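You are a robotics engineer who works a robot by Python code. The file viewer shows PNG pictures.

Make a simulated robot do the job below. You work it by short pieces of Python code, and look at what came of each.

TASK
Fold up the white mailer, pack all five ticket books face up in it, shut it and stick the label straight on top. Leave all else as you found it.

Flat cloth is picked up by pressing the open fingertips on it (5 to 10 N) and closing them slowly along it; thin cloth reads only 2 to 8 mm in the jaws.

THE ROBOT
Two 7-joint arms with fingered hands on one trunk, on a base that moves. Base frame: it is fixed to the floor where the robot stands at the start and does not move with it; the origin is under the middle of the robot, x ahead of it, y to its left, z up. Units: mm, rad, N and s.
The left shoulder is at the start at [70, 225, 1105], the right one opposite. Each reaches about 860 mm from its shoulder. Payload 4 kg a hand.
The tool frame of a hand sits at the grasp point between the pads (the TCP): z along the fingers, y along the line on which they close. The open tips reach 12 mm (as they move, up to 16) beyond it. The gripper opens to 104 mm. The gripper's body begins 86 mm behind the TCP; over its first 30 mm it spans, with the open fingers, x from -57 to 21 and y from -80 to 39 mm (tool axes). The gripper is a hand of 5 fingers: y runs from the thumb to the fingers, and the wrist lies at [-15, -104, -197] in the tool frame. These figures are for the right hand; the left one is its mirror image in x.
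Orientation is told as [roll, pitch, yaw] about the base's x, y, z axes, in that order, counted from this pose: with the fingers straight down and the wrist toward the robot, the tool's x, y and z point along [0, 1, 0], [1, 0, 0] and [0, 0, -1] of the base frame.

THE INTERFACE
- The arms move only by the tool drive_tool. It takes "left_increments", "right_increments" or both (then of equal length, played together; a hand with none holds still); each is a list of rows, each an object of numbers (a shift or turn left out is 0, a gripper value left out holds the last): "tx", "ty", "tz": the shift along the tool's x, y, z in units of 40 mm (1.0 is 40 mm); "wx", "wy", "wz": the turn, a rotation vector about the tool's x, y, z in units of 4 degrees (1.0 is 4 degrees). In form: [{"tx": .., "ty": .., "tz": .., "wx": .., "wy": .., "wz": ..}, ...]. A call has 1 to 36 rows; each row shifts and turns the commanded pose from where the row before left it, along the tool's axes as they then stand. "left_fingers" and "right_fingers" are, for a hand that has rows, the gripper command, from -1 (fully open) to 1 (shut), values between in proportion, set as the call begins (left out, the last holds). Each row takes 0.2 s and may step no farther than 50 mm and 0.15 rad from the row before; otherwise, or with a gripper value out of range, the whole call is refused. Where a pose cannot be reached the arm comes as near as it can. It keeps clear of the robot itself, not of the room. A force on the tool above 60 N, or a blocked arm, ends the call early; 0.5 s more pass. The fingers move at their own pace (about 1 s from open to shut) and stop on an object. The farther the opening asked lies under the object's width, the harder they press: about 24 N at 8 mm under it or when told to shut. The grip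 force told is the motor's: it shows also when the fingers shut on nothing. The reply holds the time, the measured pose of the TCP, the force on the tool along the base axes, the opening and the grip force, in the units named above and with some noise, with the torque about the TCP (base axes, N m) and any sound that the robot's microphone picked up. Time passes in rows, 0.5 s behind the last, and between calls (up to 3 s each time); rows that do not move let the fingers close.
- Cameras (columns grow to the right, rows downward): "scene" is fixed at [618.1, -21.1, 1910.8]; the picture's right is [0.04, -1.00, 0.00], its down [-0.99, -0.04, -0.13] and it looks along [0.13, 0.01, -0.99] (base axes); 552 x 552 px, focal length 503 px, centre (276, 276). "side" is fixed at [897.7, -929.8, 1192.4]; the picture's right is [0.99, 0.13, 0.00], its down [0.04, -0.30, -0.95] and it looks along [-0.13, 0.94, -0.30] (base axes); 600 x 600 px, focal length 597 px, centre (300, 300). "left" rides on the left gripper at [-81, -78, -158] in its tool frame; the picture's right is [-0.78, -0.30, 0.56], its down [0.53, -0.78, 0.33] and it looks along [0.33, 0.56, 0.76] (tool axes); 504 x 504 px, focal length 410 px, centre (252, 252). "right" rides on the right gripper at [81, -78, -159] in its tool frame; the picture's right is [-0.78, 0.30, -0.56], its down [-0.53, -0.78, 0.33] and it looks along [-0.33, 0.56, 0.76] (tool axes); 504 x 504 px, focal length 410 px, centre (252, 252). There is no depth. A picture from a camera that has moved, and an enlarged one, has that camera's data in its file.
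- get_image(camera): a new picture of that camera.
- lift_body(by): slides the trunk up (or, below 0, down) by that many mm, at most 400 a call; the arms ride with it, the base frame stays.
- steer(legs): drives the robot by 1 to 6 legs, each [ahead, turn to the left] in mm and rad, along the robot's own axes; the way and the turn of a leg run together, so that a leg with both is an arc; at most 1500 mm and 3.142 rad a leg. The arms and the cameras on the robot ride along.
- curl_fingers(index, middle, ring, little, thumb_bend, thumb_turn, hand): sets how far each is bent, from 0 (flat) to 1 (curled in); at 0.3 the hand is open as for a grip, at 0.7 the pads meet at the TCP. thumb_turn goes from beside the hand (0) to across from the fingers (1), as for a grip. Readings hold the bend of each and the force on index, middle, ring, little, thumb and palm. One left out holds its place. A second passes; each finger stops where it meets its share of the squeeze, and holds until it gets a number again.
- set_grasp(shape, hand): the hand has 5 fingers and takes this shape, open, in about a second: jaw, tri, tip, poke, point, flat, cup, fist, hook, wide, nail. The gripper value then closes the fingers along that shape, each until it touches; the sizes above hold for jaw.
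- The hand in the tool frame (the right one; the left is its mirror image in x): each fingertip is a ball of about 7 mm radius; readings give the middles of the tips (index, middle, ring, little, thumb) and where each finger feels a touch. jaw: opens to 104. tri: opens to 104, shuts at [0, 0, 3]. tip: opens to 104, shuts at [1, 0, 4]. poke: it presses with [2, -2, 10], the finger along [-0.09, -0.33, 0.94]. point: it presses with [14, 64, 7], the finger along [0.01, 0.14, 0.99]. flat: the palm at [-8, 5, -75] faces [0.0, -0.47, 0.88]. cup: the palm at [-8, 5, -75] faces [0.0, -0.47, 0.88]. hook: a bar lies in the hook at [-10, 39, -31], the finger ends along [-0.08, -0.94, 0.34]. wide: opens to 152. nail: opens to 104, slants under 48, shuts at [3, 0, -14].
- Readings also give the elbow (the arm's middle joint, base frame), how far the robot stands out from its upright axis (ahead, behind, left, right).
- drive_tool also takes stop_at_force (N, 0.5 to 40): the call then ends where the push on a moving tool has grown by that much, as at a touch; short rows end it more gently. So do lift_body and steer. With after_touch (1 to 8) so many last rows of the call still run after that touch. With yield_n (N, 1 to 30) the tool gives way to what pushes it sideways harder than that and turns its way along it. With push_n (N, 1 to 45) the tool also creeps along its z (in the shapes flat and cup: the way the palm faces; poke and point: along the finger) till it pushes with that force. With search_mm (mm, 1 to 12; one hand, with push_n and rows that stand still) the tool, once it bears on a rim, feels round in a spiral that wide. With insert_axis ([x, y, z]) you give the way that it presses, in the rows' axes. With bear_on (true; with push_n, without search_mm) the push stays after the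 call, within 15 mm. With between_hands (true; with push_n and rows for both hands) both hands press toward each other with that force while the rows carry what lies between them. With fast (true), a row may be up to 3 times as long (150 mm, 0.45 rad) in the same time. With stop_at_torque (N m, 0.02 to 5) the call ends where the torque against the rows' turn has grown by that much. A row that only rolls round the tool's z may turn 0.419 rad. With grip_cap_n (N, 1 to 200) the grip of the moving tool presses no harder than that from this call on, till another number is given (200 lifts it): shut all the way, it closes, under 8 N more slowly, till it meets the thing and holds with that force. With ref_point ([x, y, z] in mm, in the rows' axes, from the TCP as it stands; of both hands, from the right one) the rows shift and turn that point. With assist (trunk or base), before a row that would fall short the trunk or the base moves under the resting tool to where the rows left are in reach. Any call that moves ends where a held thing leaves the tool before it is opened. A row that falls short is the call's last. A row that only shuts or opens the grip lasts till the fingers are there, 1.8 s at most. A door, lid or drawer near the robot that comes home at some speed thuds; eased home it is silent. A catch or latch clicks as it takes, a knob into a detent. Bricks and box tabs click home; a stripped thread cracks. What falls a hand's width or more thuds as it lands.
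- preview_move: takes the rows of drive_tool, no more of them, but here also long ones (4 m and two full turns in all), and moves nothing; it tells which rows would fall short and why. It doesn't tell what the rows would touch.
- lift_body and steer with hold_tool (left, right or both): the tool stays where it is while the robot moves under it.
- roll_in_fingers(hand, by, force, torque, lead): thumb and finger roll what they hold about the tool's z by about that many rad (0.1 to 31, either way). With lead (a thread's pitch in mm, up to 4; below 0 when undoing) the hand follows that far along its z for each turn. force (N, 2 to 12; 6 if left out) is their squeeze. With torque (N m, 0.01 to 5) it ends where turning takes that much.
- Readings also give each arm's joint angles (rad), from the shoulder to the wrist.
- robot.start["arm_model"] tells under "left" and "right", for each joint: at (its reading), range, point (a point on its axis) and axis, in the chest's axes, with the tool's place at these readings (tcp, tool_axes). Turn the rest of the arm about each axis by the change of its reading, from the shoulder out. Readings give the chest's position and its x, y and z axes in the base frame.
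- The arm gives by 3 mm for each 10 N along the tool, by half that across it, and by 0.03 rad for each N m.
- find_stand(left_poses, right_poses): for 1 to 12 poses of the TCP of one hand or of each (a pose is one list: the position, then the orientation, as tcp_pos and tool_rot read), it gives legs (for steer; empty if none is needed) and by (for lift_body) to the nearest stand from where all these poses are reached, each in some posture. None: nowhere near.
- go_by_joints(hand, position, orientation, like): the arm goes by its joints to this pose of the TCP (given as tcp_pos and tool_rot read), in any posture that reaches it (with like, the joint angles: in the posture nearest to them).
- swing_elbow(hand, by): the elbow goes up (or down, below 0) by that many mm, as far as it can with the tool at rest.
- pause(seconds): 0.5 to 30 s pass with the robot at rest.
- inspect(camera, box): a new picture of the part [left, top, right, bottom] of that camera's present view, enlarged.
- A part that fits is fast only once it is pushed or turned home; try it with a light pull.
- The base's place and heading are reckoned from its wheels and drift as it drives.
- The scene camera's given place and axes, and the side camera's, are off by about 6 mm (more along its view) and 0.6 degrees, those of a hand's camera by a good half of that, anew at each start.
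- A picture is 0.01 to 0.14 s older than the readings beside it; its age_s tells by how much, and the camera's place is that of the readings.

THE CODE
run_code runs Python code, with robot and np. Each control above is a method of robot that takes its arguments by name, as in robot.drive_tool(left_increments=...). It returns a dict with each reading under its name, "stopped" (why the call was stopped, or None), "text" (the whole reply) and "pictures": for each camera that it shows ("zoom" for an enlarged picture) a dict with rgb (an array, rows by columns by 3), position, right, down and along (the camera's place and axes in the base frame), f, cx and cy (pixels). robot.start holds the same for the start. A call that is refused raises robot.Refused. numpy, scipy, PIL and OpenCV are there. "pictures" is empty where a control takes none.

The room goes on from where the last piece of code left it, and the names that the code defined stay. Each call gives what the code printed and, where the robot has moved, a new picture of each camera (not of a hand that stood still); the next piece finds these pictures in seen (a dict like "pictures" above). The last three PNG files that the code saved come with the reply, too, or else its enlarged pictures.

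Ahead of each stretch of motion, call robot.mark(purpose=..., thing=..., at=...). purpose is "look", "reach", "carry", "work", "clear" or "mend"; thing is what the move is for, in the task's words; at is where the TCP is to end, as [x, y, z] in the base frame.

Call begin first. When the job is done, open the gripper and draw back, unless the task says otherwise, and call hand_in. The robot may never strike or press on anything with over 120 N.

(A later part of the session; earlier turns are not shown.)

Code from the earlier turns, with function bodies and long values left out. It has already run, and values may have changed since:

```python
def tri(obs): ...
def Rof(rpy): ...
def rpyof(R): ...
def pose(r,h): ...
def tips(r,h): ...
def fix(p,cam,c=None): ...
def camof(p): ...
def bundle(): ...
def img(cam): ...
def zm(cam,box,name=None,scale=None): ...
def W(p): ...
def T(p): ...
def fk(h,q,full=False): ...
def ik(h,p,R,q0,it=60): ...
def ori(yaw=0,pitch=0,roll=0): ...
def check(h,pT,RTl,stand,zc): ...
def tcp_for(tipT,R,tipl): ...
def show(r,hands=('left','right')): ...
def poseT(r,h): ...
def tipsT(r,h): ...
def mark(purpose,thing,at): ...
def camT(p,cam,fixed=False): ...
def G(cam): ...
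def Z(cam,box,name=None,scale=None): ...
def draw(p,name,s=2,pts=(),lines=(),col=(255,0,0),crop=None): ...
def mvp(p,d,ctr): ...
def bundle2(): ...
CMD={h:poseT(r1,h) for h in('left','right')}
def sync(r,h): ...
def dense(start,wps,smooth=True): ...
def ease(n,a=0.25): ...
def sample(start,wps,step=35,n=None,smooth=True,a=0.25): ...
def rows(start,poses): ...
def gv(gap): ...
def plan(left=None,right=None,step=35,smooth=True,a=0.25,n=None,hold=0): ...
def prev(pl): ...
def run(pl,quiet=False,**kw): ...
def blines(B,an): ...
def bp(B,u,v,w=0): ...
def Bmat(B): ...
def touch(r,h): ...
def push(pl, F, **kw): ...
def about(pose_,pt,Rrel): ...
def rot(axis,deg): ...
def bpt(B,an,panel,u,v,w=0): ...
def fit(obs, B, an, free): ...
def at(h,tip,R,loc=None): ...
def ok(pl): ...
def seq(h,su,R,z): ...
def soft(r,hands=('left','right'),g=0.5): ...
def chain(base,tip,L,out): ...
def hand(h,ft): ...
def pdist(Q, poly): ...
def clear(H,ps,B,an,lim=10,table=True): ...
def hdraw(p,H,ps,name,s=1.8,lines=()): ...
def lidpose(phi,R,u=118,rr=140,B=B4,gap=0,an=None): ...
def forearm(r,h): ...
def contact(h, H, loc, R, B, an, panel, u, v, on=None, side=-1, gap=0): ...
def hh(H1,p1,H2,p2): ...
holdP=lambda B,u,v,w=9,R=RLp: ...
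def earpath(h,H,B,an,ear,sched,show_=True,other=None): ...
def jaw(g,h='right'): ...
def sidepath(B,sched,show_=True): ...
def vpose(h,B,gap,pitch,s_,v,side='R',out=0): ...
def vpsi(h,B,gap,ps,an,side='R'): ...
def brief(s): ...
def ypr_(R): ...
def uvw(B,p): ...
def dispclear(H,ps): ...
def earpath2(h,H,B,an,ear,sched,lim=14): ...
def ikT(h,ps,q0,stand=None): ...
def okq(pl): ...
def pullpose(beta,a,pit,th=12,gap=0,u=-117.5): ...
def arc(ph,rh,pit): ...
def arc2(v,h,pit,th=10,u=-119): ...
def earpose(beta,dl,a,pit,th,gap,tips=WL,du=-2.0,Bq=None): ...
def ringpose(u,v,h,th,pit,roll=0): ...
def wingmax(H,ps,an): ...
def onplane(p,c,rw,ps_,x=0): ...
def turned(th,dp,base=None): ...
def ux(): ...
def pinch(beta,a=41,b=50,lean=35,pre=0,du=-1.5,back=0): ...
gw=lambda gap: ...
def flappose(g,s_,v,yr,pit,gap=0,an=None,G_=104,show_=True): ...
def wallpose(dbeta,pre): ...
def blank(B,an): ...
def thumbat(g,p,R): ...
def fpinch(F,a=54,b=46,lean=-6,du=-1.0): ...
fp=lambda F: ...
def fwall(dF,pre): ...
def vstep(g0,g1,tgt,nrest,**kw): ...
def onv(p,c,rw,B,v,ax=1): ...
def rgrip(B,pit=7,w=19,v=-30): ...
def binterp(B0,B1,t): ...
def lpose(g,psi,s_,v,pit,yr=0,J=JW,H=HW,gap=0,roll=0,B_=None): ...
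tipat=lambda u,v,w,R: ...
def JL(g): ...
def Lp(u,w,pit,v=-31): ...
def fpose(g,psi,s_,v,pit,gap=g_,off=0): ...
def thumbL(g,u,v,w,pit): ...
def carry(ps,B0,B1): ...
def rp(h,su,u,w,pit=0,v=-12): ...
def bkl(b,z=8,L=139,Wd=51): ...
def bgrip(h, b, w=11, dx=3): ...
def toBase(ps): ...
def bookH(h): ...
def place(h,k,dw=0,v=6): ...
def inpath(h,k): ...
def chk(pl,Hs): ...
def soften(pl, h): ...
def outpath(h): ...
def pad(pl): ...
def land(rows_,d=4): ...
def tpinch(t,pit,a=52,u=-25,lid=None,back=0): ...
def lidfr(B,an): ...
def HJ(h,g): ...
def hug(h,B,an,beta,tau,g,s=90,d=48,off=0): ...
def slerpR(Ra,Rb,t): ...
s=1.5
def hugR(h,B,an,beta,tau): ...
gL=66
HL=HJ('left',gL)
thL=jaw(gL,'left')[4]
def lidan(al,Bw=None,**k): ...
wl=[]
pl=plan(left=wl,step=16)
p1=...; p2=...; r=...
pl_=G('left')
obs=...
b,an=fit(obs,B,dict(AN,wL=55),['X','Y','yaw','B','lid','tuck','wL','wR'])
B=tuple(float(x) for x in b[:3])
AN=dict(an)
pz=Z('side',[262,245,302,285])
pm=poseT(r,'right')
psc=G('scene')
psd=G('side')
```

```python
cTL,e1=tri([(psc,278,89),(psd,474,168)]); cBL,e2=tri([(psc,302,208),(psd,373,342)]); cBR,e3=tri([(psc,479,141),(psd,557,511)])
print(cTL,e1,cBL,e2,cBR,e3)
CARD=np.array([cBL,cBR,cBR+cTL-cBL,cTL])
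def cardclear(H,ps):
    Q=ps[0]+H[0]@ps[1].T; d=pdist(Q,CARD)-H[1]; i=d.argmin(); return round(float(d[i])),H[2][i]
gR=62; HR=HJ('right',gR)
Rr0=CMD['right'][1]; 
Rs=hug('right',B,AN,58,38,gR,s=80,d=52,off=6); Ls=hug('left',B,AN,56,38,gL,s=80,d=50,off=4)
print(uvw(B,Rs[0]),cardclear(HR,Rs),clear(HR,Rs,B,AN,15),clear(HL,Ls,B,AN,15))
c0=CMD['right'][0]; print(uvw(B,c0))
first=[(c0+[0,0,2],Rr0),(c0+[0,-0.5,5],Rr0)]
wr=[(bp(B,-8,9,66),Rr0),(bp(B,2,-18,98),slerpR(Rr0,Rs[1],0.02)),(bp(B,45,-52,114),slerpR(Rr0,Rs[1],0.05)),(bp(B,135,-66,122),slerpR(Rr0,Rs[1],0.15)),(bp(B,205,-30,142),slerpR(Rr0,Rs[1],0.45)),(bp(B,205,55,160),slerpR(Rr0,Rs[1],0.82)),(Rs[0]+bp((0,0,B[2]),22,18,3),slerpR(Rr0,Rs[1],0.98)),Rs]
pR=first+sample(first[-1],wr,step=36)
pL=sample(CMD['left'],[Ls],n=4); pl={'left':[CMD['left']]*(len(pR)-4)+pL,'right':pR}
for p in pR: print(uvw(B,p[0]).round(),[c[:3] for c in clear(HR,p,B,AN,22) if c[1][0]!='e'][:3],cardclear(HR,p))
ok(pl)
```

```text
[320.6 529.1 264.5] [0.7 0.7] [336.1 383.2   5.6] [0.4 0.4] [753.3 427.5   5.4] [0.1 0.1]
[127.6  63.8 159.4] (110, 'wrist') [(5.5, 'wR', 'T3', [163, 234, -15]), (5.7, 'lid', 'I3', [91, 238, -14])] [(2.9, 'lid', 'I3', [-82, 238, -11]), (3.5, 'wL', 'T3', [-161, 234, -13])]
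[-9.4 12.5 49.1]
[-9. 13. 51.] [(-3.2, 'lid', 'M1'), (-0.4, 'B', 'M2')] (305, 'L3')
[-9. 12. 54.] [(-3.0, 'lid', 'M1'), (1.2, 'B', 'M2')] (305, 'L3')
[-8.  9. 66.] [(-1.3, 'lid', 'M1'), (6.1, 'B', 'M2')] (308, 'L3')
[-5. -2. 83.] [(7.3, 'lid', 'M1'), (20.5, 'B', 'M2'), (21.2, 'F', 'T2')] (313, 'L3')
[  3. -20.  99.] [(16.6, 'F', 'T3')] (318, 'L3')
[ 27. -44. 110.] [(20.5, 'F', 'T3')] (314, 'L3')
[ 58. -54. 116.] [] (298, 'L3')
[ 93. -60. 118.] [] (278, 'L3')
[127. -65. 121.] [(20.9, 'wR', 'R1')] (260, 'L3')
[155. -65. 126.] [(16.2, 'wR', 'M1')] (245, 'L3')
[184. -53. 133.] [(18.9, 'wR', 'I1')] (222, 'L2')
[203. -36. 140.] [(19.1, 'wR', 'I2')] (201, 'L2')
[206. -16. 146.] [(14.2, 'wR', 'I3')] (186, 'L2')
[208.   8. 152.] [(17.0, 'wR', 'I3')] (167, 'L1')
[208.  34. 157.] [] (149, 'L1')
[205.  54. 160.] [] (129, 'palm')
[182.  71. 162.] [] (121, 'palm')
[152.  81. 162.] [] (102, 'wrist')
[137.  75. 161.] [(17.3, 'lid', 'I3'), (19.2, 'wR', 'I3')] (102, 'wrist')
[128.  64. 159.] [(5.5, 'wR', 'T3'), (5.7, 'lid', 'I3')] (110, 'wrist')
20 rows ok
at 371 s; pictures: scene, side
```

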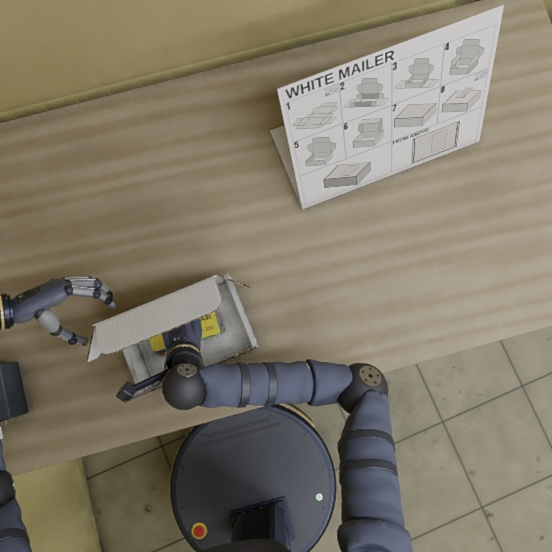

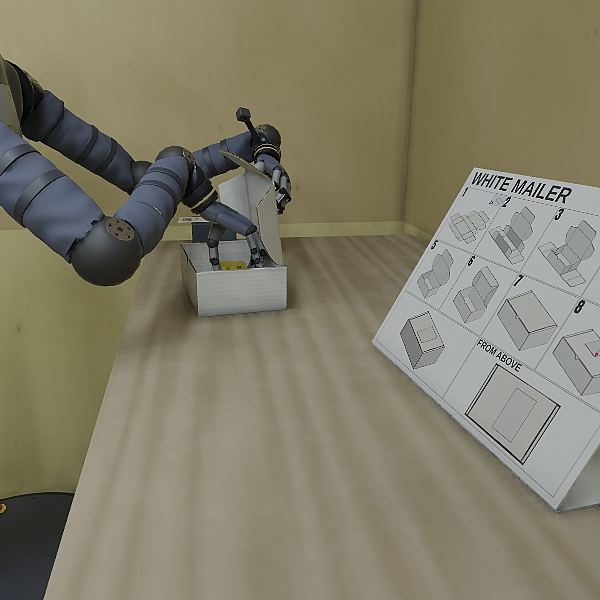

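```python
pm=poseT(r,'right'); CMD['right']=(pm[0]+[-0.8,-0.5,-2.8],pm[1]); c0=CMD['right'][0]
first=[(c0+[0,0,3],Rr0),(c0+[0,-1,7],Rr0)]
Rs=hug('right',B,AN,56,38,gR,s=80,d=52,off=11); wr[-1]=Rs; wr[-2]=(Rs[0]+bp((0,0,B[2]),24,14,3),wr[-2][1])
pl={'right':first+sample(first[-1],wr,step=36)}
if ok(pl):
    mark('reach','right lid wing of the white mailer',Rs[0])
    r=run(pl,right_fingers=gv(gR))
    p2=Z('scene',[60,230,300,470]); draw(p2,'b.png',1.5,lines=blines(B,AN))
    p1=Z('side',[150,120,350,320]); draw(p1,'a.png',1.5,lines=blines(B,AN))
```

```text
20 rows ok
R t=375.6 p[161.  271.2 155.5] ypr[63.6  3.3 46.9] F[0.  0.  0.1] gap 61.6 ff[0.0, 0.1, 0.0, 0.0, 0.0, 0.0] q[1.11, 0.38, -0.65, 0.78, 1.8, -1.78, -0.52] elb[356.8  49.1 245.9]
  > right joints allow a turn about the tool's z of: [2.443, -0.349]
   off [ 1.   1.7 -4.5] [ 0.  -0.2  0.4]
at 376 s; pictures: scene, right, side, b.png, a.png
```

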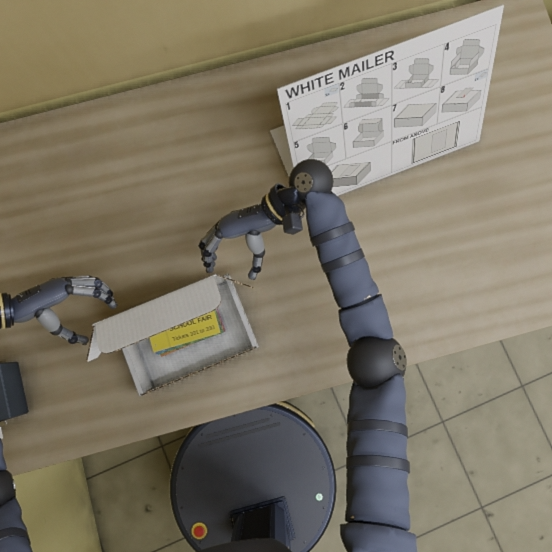

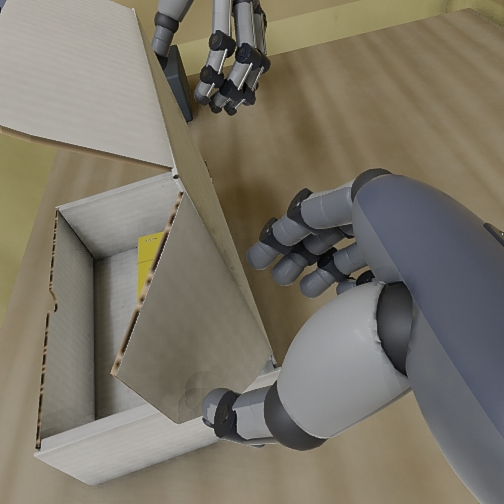

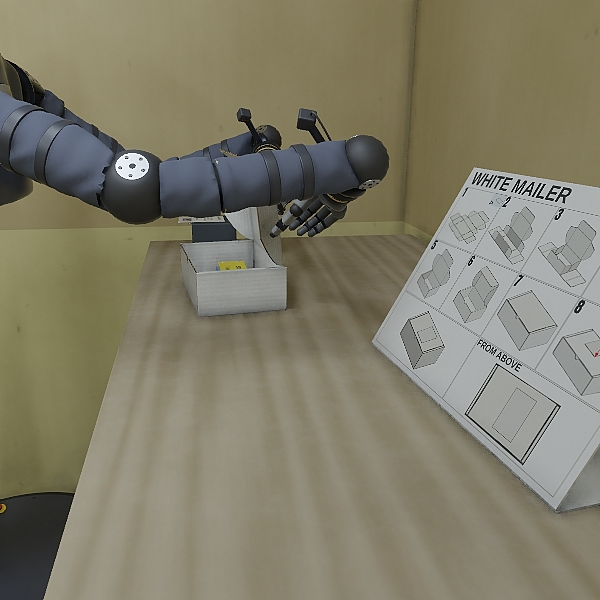

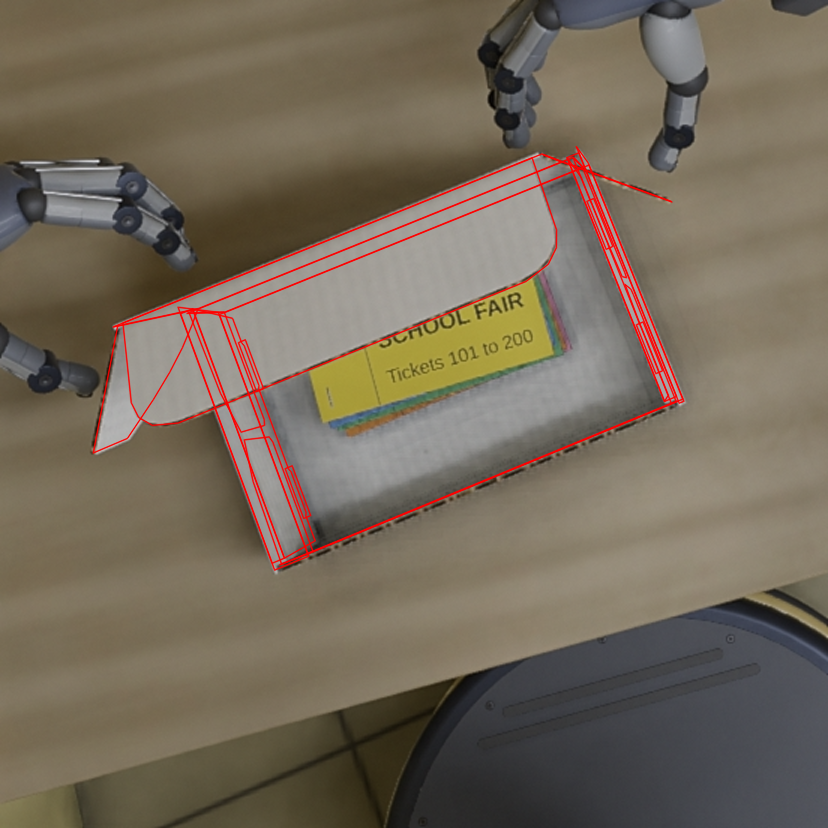

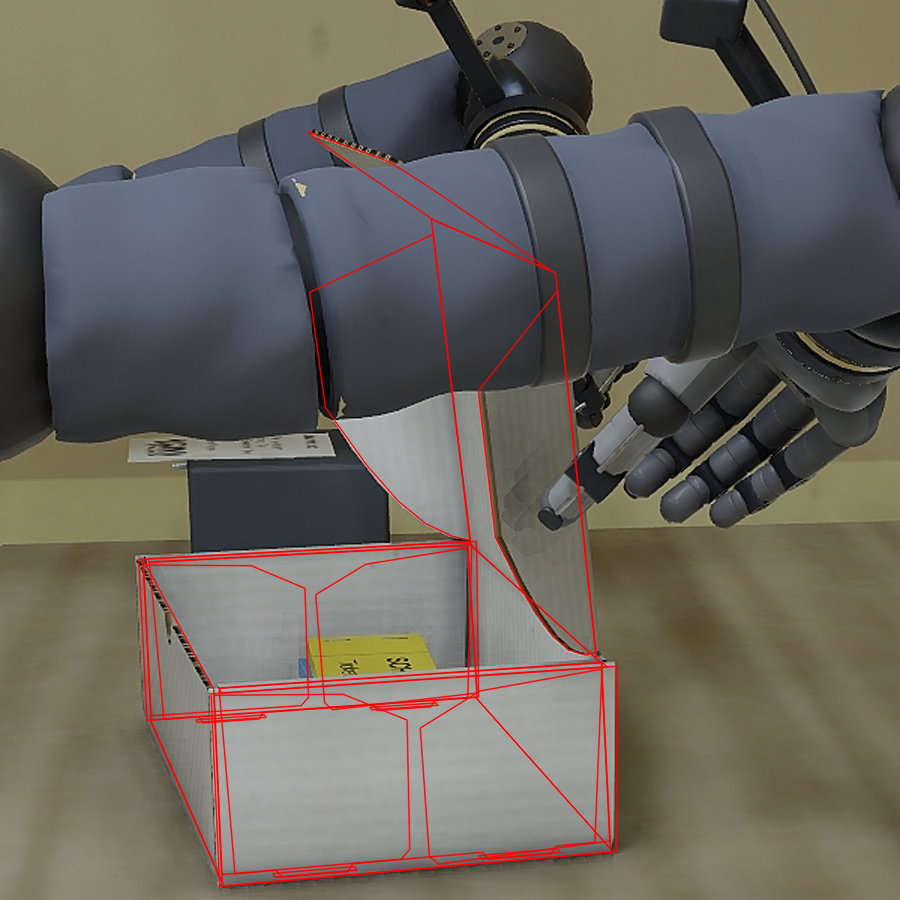

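```python
sync(r,'right'); CMD['right']=(CMD['right'][0]+[0,0,0.8],CMD['right'][1])
wl=[];wr=[]
for thl,thr,al,be,d in[(51.5,42,6,56,51),(66,60,7,53,49.5),(83,80,9,49,47.5),(100,100,11,45,45)]:
    a_=lidan(al,wL=thl,wR=thr)
    pL=hug('left',B,a_,be,38,gL,s=82,d=d,off=-1.3); pR=hug('right',B,a_,be-1.5,38,gR,s=82,d=d,off=-1.3); wl.append(pL); wr.append(pR)
    print([c[:3] for c in clear(HL,pL,B,a_,12)[:3]],[c[:3] for c in clear(HR,pR,B,a_,12)[:3]],hh(HL,pL,HR,pR))
pa=plan(left=wl[:1],right=wr[:1],n=2,a=0)
pl={'left':pa['left']+sample(wl[0],wl[1:],n=8,a=0.2),'right':pa['right']+sample(wr[0],wr[1:],n=8,a=0.2)}
ok(pl)
```

```text
[(-1.8, 'wL', 'T3'), (-1.2, 'lid', 'I3')] [(-1.8, 'wR', 'T3'), (5.1, 'lid', 'I3')] (154, 'I3', 'I3')
[(-4.5, 'lid', 'I3'), (-1.8, 'wL', 'T3')] [(-2.1, 'lid', 'I3'), (-1.8, 'wR', 'T3')] (136, 'I3', 'I3')
[(-4.1, 'lid', 'I3'), (-1.8, 'wL', 'T3')] [(-4.2, 'lid', 'I3'), (-1.8, 'wR', 'T3')] (114, 'I3', 'I3')
[(-1.8, 'wL', 'T3'), (0.8, 'lid', 'I3')] [(-1.8, 'wR', 'T3'), (-0.4, 'lid', 'I3')] (91, 'I3', 'I3')
10 rows ok
at 376 s; pictures: scene, side
```

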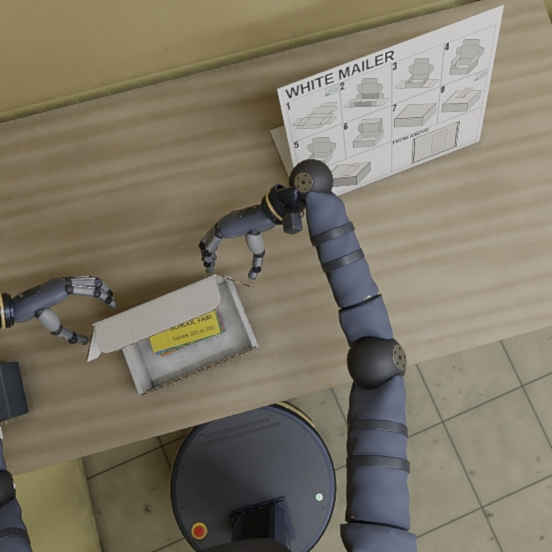

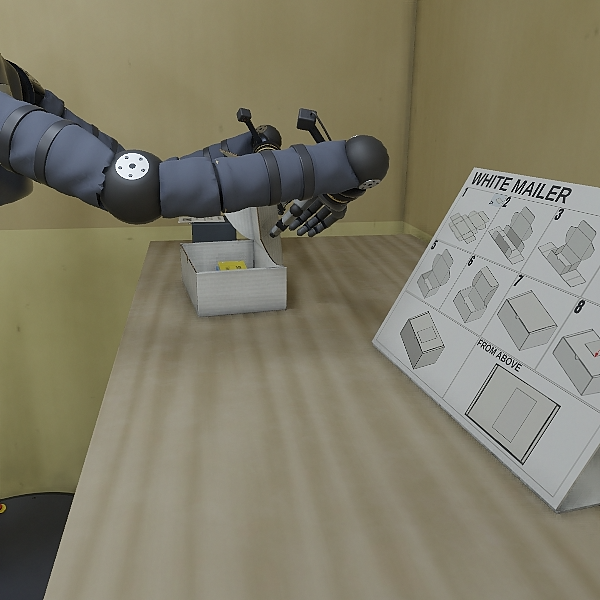

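```python
def hugc(h,a_,d,s_=82,gapI=1.5,bmax=56,off=-1.3):
    H,g=(HL,gL) if h=='left' else (HR,gR); be=bmax
    while be>25:
        ps=hug(h,B,a_,be,38,g,s=s_,d=d,off=off); c=[x for x in clear(H,ps,B,a_,99,False) if x[1]=='lid'][0][0]
        if c>=gapI: break
        be-=0.5
    return ps,be
wl=[];wr=[]
for thl,thr,al,d in[(51.5,42,6,51),(66,60,7,49.5),(83,80,9,47.5),(100,100,11,45)]:
    a_=lidan(al,wL=thl,wR=thr); (pL,bl),(pR,br)=hugc('left',a_,d),hugc('right',a_,d); wl.append(pL); wr.append(pR); print(bl,br)
pa=plan(left=wl[:1],right=wr[:1],n=2,a=0)
pl={'left':pa['left']+sample(wl[0],wl[1:],n=8,a=0.2),'right':pa['right']+sample(wr[0],wr[1:],n=8,a=0.2)}
if ok(pl):
    mark('work','both lid wings of the white mailer',wr[-1][0])
    r=run(pl); touch(r,'left'); touch(r,'right')
    p2=Z('scene',[60,230,300,470]); draw(p2,'b.png',1.5,lines=blines(B,a_))
    pl_=G('left'); pr=G('right'); draw(pl_,'a.png',1.8,lines=blines(B,a_)); draw(pr,'c.png',1.8,lines=blines(B,a_))
```

```text
53.5 56
47.5 48.0
43.5 41.5
44.0 41.5
10 rows ok
L t=378.0 p[-50.8 220.2 157.4] ypr[-37.5   7.7 -44.2] F[-2.4 -0.3  1.8] gap 67.6 ff[0.0, 0.1, 0.0, 0.0, 1.9, 0.0] q[0.62, 0.46, -0.37, 1.67, 1.46, -1.34, 0.12] elb[-345.3  -41.8  138.3]
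R t=378.0 p[118.2 239.4 158.1] ypr[48.9  8.1 44.9] F[ 1.9  0.9 -0.5] gap 65.3 ff[0.5, 0.0, 0.1, 0.0, 2.1, 0.1] q[0.83, 0.55, -0.57, 1.37, 1.79, -1.4, -0.18] elb[408.2 -14.6 187.8]
  > left joints allow a turn about the tool's z of: [1.745, -3.316]
  > right joints allow a turn about the tool's z of: [2.793, -1.047]
   off [ 0.1  2.3 -0.2] [-0.1  0.2 -0.1]
   off [0.1 0.9 0.5] [-0.2  0.  -0.2]
  touch [None, None, None, None, [-3.3, 6.3, 2.9]] tips [[-6.2, 39.7, 4.3], [10.8, 40.2, 5.2], [27.7, 40.5, 0.3], [44.1, 43.0, -11.8], [-0.1, -41.7, 2.9]]
  touch [[2.6, -3.6, 4.0], None, None, None, [3.7, 5.0, 4.1]] tips [[6.2, 37.5, 3.0], [-11.0, 37.4, 3.7], [-27.8, 37.8, 0.0], [-42.6, 40.1, -12.1], [-0.5, -39.9, 2.9]]
at 378 s; pictures: scene, right, left, side, b.png, a.png, c.png
```

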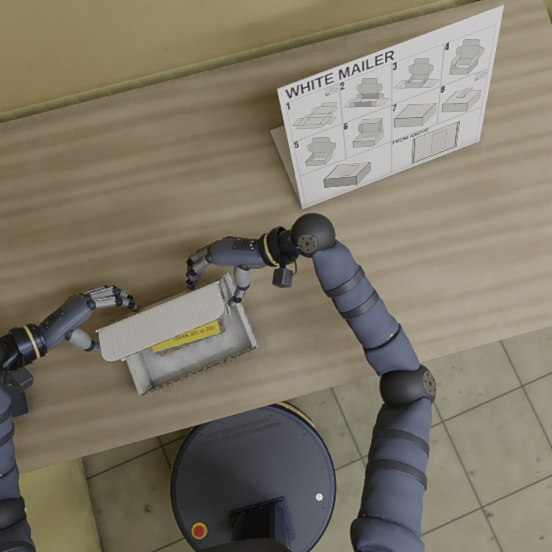

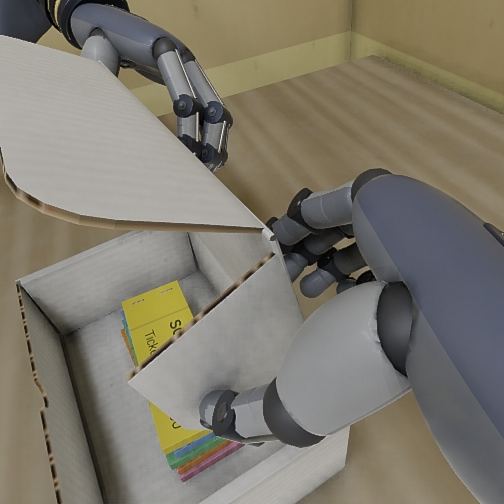

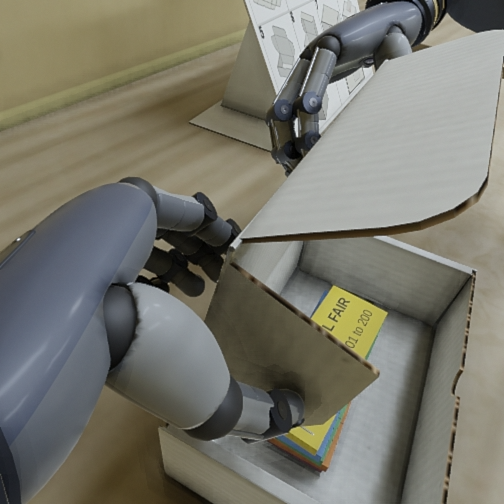

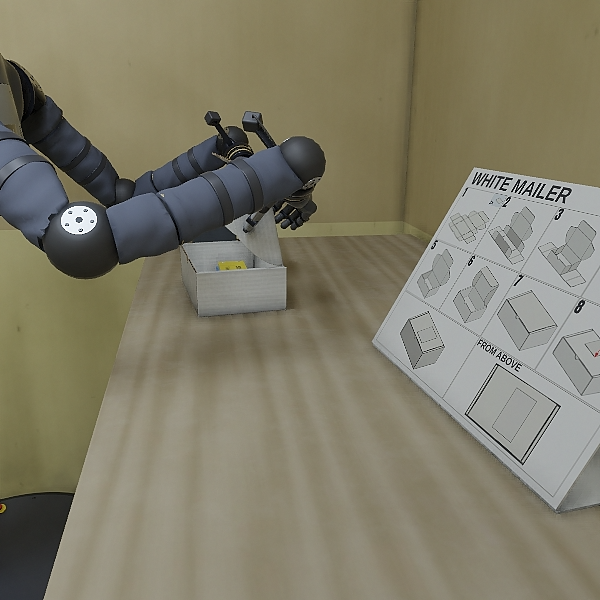

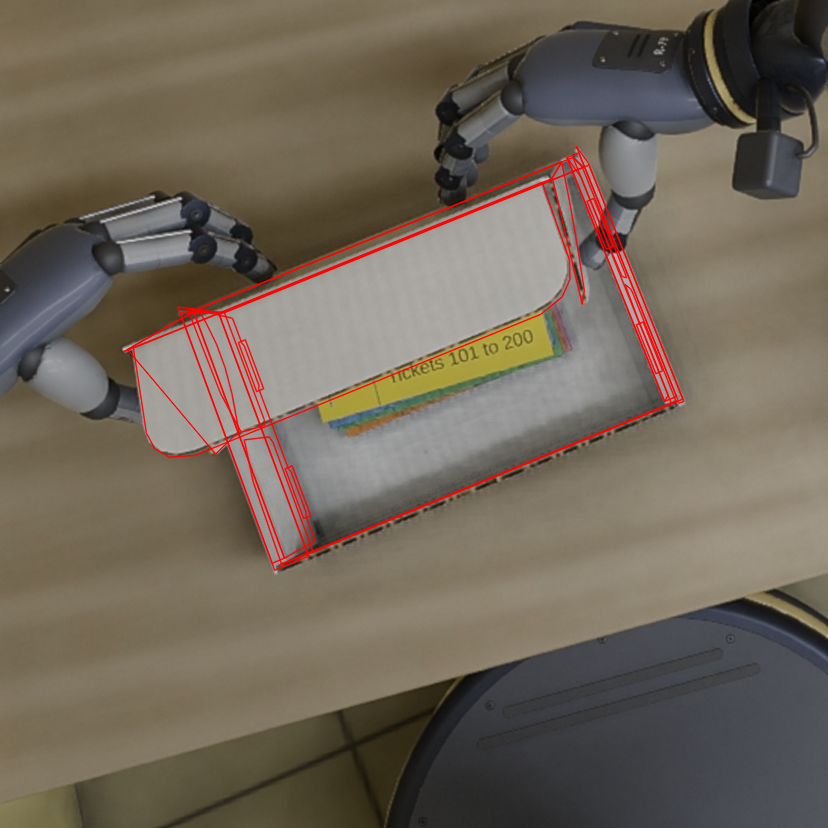

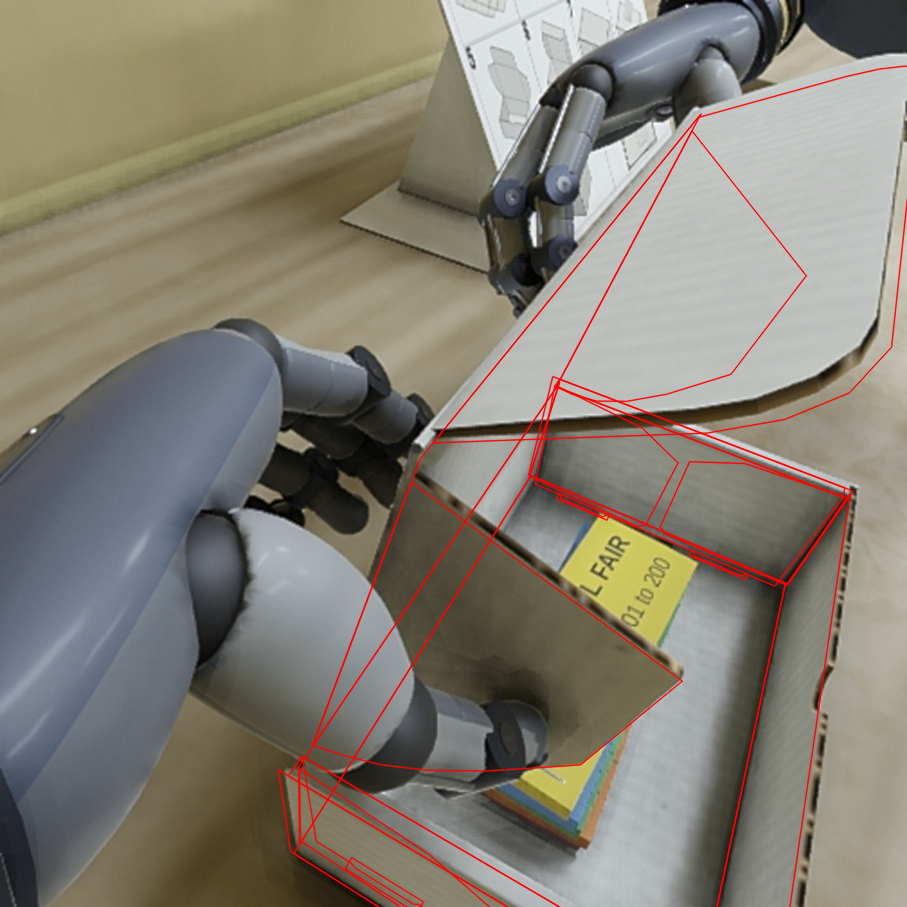

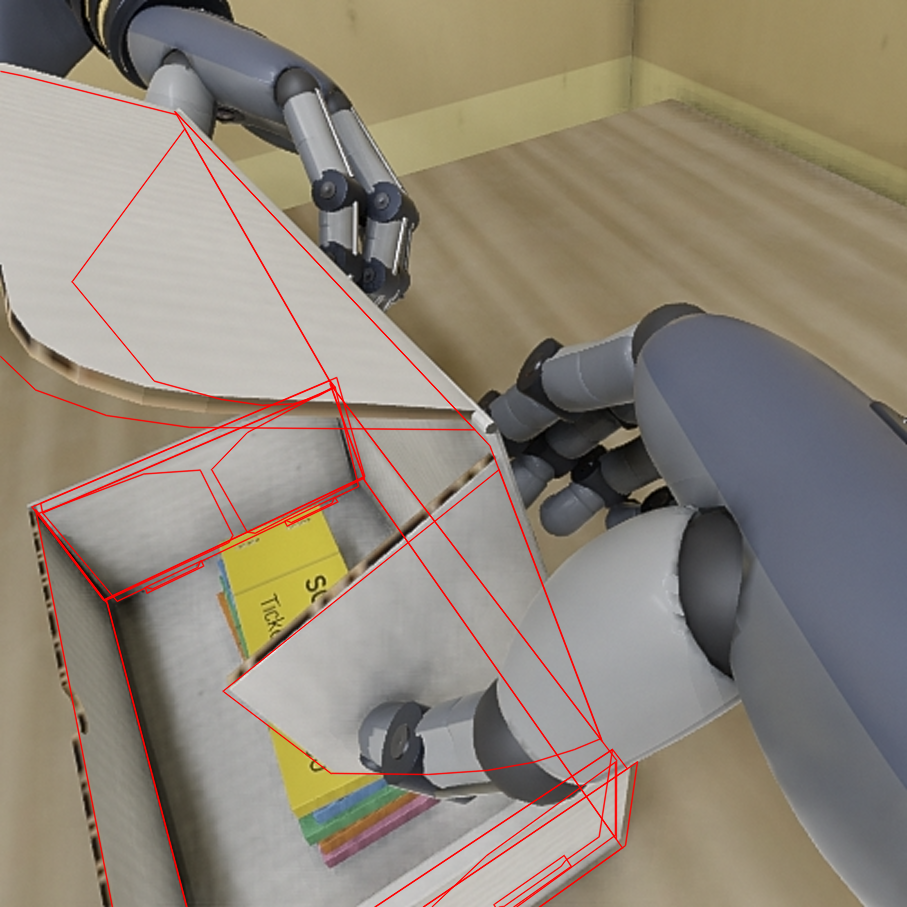

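```python
AN.update(tuck=48)
hg=bpt(B,AN,'B',0,154.5,0); eu=lidfr(B,AN)[0]
def rotp(ps,deg,o=hg):
    R=rot(eu,deg); return (o+R@(ps[0]-o),R@ps[1])
Hl=hand('left',r['left_fingertips']);Hr=hand('right',r['right_fingertips'])
ql=np.array(r['left_joint angles']);qr=np.array(r['right_joint angles'])
for al in(20,30,40,46,50,54):
    a_=lidan(al,wL=100,wR=100); pL=rotp(CMD['left'],al-11); pR=rotp(CMD['right'],al-11)
    ql,_,_,ml,el=ikT('left',pL,ql)
    print(al,[c[:3] for c in clear(Hl,pL,B,a_,14)[:4]],[c[:3] for c in clear(Hr,pR,B,a_,14)[:4]],dispclear(Hl,pL),el.round(),(pL[0]+pL[1]@[15,-104,-197]).round())
```

```text
20 [(-1.0, 'wL', 'T3'), (0.8, 'lid', 'I3')] [(-0.7, 'wR', 'T3'), (0.9, 'lid', 'I3')] (146, 'wrist') [-401.  -61.  163.] [-238.  182.  268.]
30 [(-1.0, 'wL', 'T3'), (0.8, 'lid', 'I3')] [(-0.7, 'wR', 'T3'), (0.9, 'lid', 'I3')] (139, 'wrist') [-414.  -83.  158.] [-234.  150.  258.]
40 [(-1.0, 'wL', 'T3'), (0.8, 'lid', 'I3')] [(-0.7, 'wR', 'T3'), (0.9, 'lid', 'I3')] (127, 'wrist') [-423. -107.  152.] [-231.  120.  242.]
46 [(-1.0, 'wL', 'T3'), (0.8, 'lid', 'I3')] [(-0.7, 'wR', 'T3'), (0.9, 'lid', 'I3')] (119, 'wrist') [-428. -121.  148.] [-229.  104.  230.]
50 [(-1.0, 'wL', 'T3'), (0.8, 'lid', 'I3'), (8.5, 'iL', 'T3'), (8.5, 'rL', 'T3')] [(-0.7, 'wR', 'T3'), (0.9, 'lid', 'I3'), (8.3, 'iR', 'T3'), (8.3, 'rR', 'T3')] (113, 'wrist') [-431. -130.  148.] [-227.   94.  221.]
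54 [(-1.0, 'wL', 'T3'), (0.8, 'lid', 'I3'), (2.2, 'iL', 'T3'), (2.2, 'rL', 'T3')] [(-0.7, 'wR', 'T3'), (0.9, 'lid', 'I3'), (2.0, 'iR', 'T3'), (2.0, 'rR', 'T3')] (107, 'wrist') [-435. -138.  148.] [-226.   84.  212.]
at 378 s; pictures: none, as the robot has not moved
```

```python
wl=[rotp(CMD['left'],d) for d in(10,20,30,39)]; wr=[rotp(CMD['right'],d) for d in(10,20,30,39)]
pl=plan(left=wl,right=wr,n=12)
if ok(pl):
    mark('work','lid of the white mailer, wings into the box',wr[-1][0])
    r=run(pl); touch(r,'left'); touch(r,'right'); a_=lidan(50,wL=100,wR=100)
    p2=Z('scene',[60,230,300,470]); draw(p2,'b.png',1.5,lines=blines(B,a_))
    pl_=G('left'); pr=G('right'); draw(pl_,'a.png',1.8,lines=blines(B,a_)); draw(pr,'c.png',1.8,lines=blines(B,a_))
```

```text
12 rows ok
L t=381.0 p[-46.2 176.4 120.9] ypr[-48.9  33.6 -12.6] F[-1.3  0.4  0.9] gap 62.7 ff[1.9, 0.0, 0.1, 0.1, 1.6, 0.0] q[0.23, 0.53, -0.32, 2.07, 1.23, -0.92, -0.34] elb[-369.4 -147.2   95.2]
R t=381.0 p[123.9 194.9 122.8] ypr[60.3 35.  14.2] F[1.4 1.5 2.2] gap 60.0 ff[1.5, 0.0, 0.0, 0.1, 1.6, 0.0] q[0.38, 0.67, -0.36, 1.81, 1.74, -1.0, -0.74] elb[ 439.2 -124.8  132.4]
  > left joints allow a turn about the tool's z of: [3.316, -1.571]
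  > right joints allow a turn about the tool's z of: [3.142, -2.618]
   off [-0.6  1.3  0.1] [-0.1 -0.2  0.2]
   off [ 0.4 -0.9  2.2] [-0.4  0.1 -0.5]
  touch [[-1.7, -3.6, 3.2], None, None, None, [-2.5, 5.0, 4.2]] tips [[-6.2, 39.7, 4.3], [10.8, 37.0, 4.0], [28.2, 35.2, -0.3], [41.6, 36.6, -11.6], [0.1, -37.3, 2.0]]
  touch [[1.2, -3.7, 4.1], None, None, None, [2.1, 5.5, 4.0]] tips [[6.2, 37.5, 3.0], [-11.1, 35.8, 3.9], [-28.0, 30.9, -0.3], [-42.0, 33.4, -11.6], [0.3, -40.9, 2.1]]
at 381 s; pictures: scene, right, left, side, b.png, a.png, c.png
```

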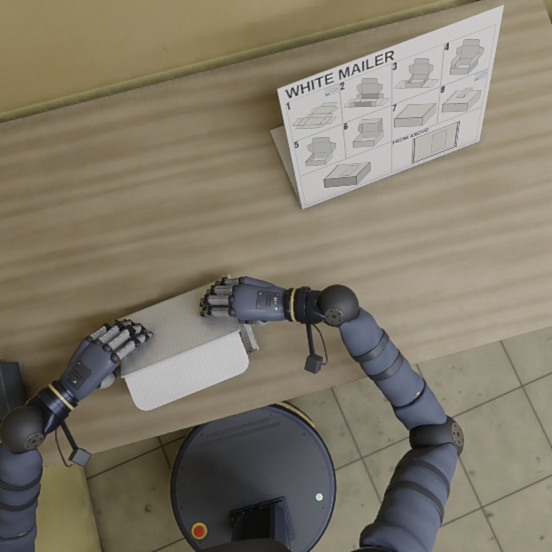

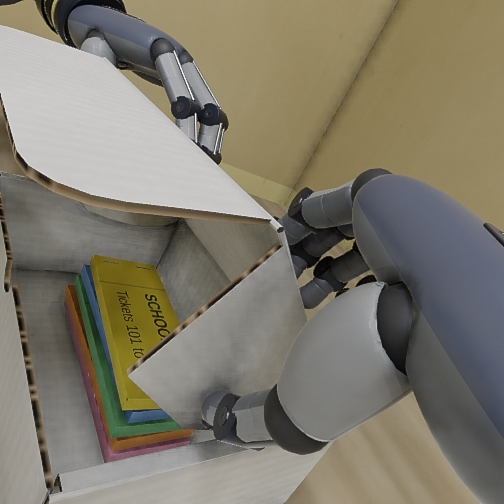

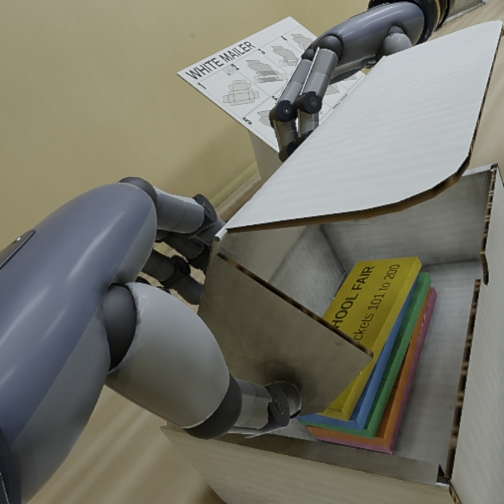

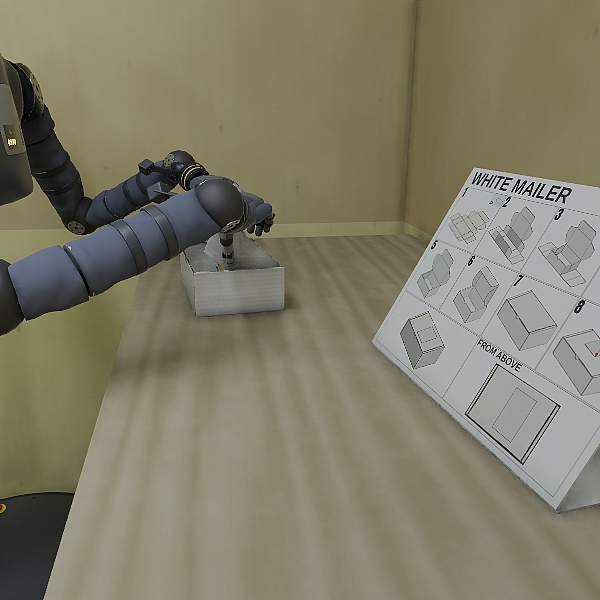

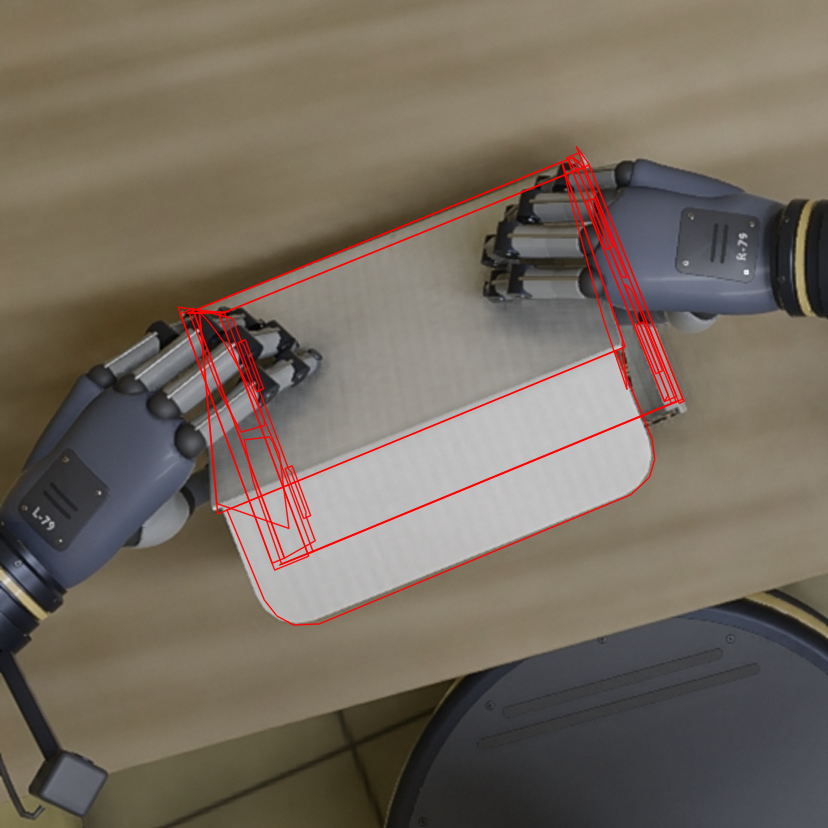

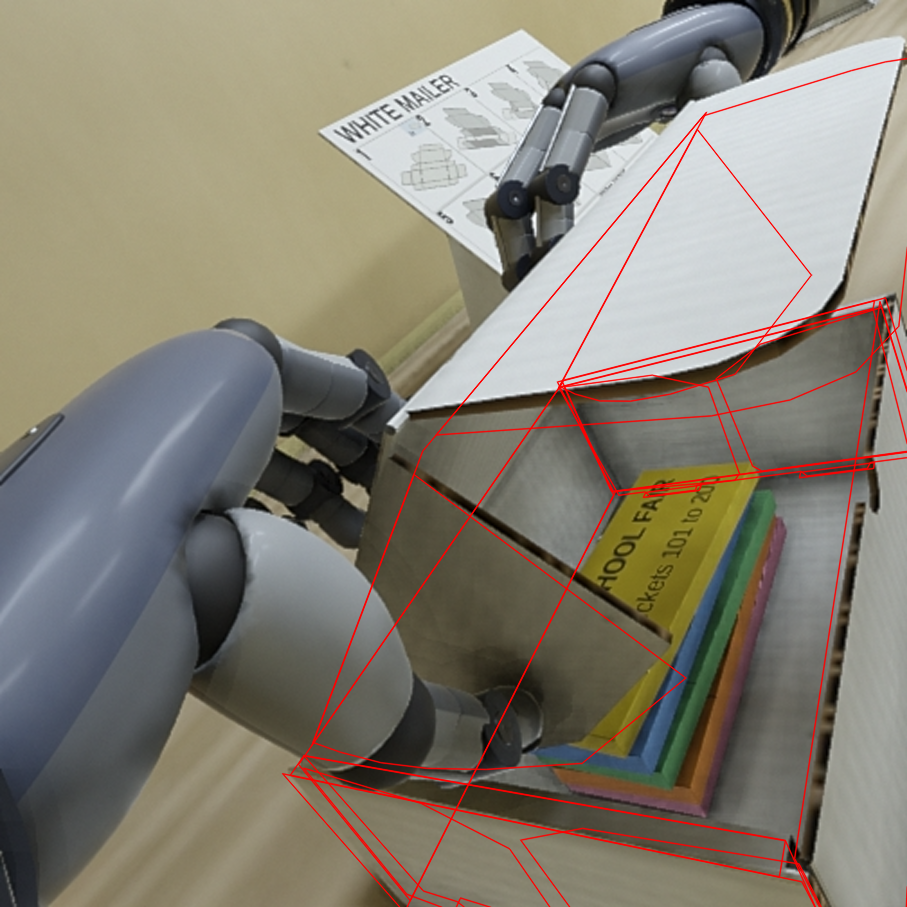

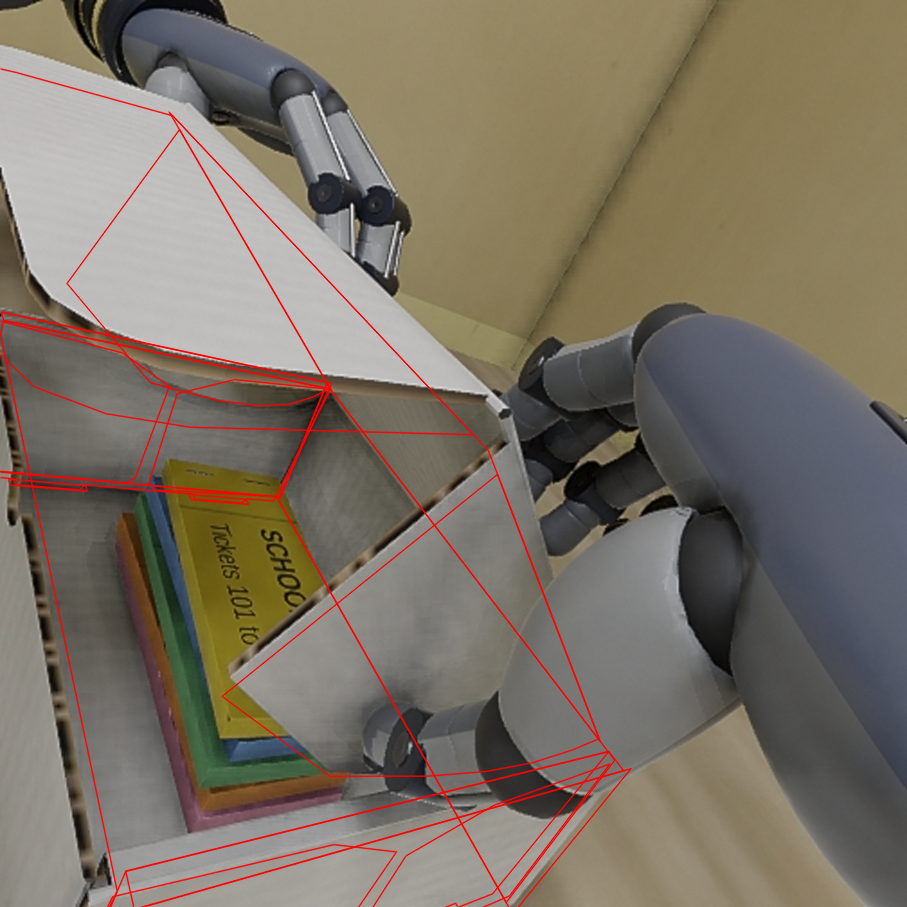

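```python
k=1.8
obs=[(p2,622/s,347/s,'lid',110.7,305.8,0),(p2,214/s,509/s,'lid',-110.7,305.8,0),(p2,685/s,408/s,'oR',198,-79,0),
     (pl_,391/k,427/k,'lid',-110.7,305.8,0),(pl_,669/k,645/k,'wL',-178,275,0),(pl_,692/k,103/k,'lid',110.7,305.8,0),(pl_,292/k,767/k,'oL',-198,79,0),(pl_,893/k,298/k,'oR',198,-79,0),
     (pr,505/k,412/k,'lid',110.7,305.8,0),(pr,232/k,674/k,'wR',178,275,0),(pr,186/k,105/k,'lid',-110.7,305.8,0),(pr,85/k,897/k,'oR',198,-79,0)]
p1=Z('side',[150,170,330,350]); 
b,an=fit(obs,B,lidan(48,wL=100,wR=100),['X','Y','yaw','B','lid','wL','wR'])
draw(p1,'a.png',1.5,lines=blines(b[:3],an)); draw(p2,'b.png',1.5,lines=blines(b[:3],an)); draw(pl_,'c.png',1.8,lines=blines(b[:3],an))
```

```text
fit {'X': 38.1, 'Y': 183.1, 'yaw': 6.5, 'B': 92.1, 'lid': 45.3, 'wL': 102.8, 'wR': 99.9} res mm [2.3 1.9 2.6 0.9 0.4 1.7 2.6 1.2 2.9 0.7 0.7 4.9]
at 381 s; pictures: a.png, b.png, c.png
```

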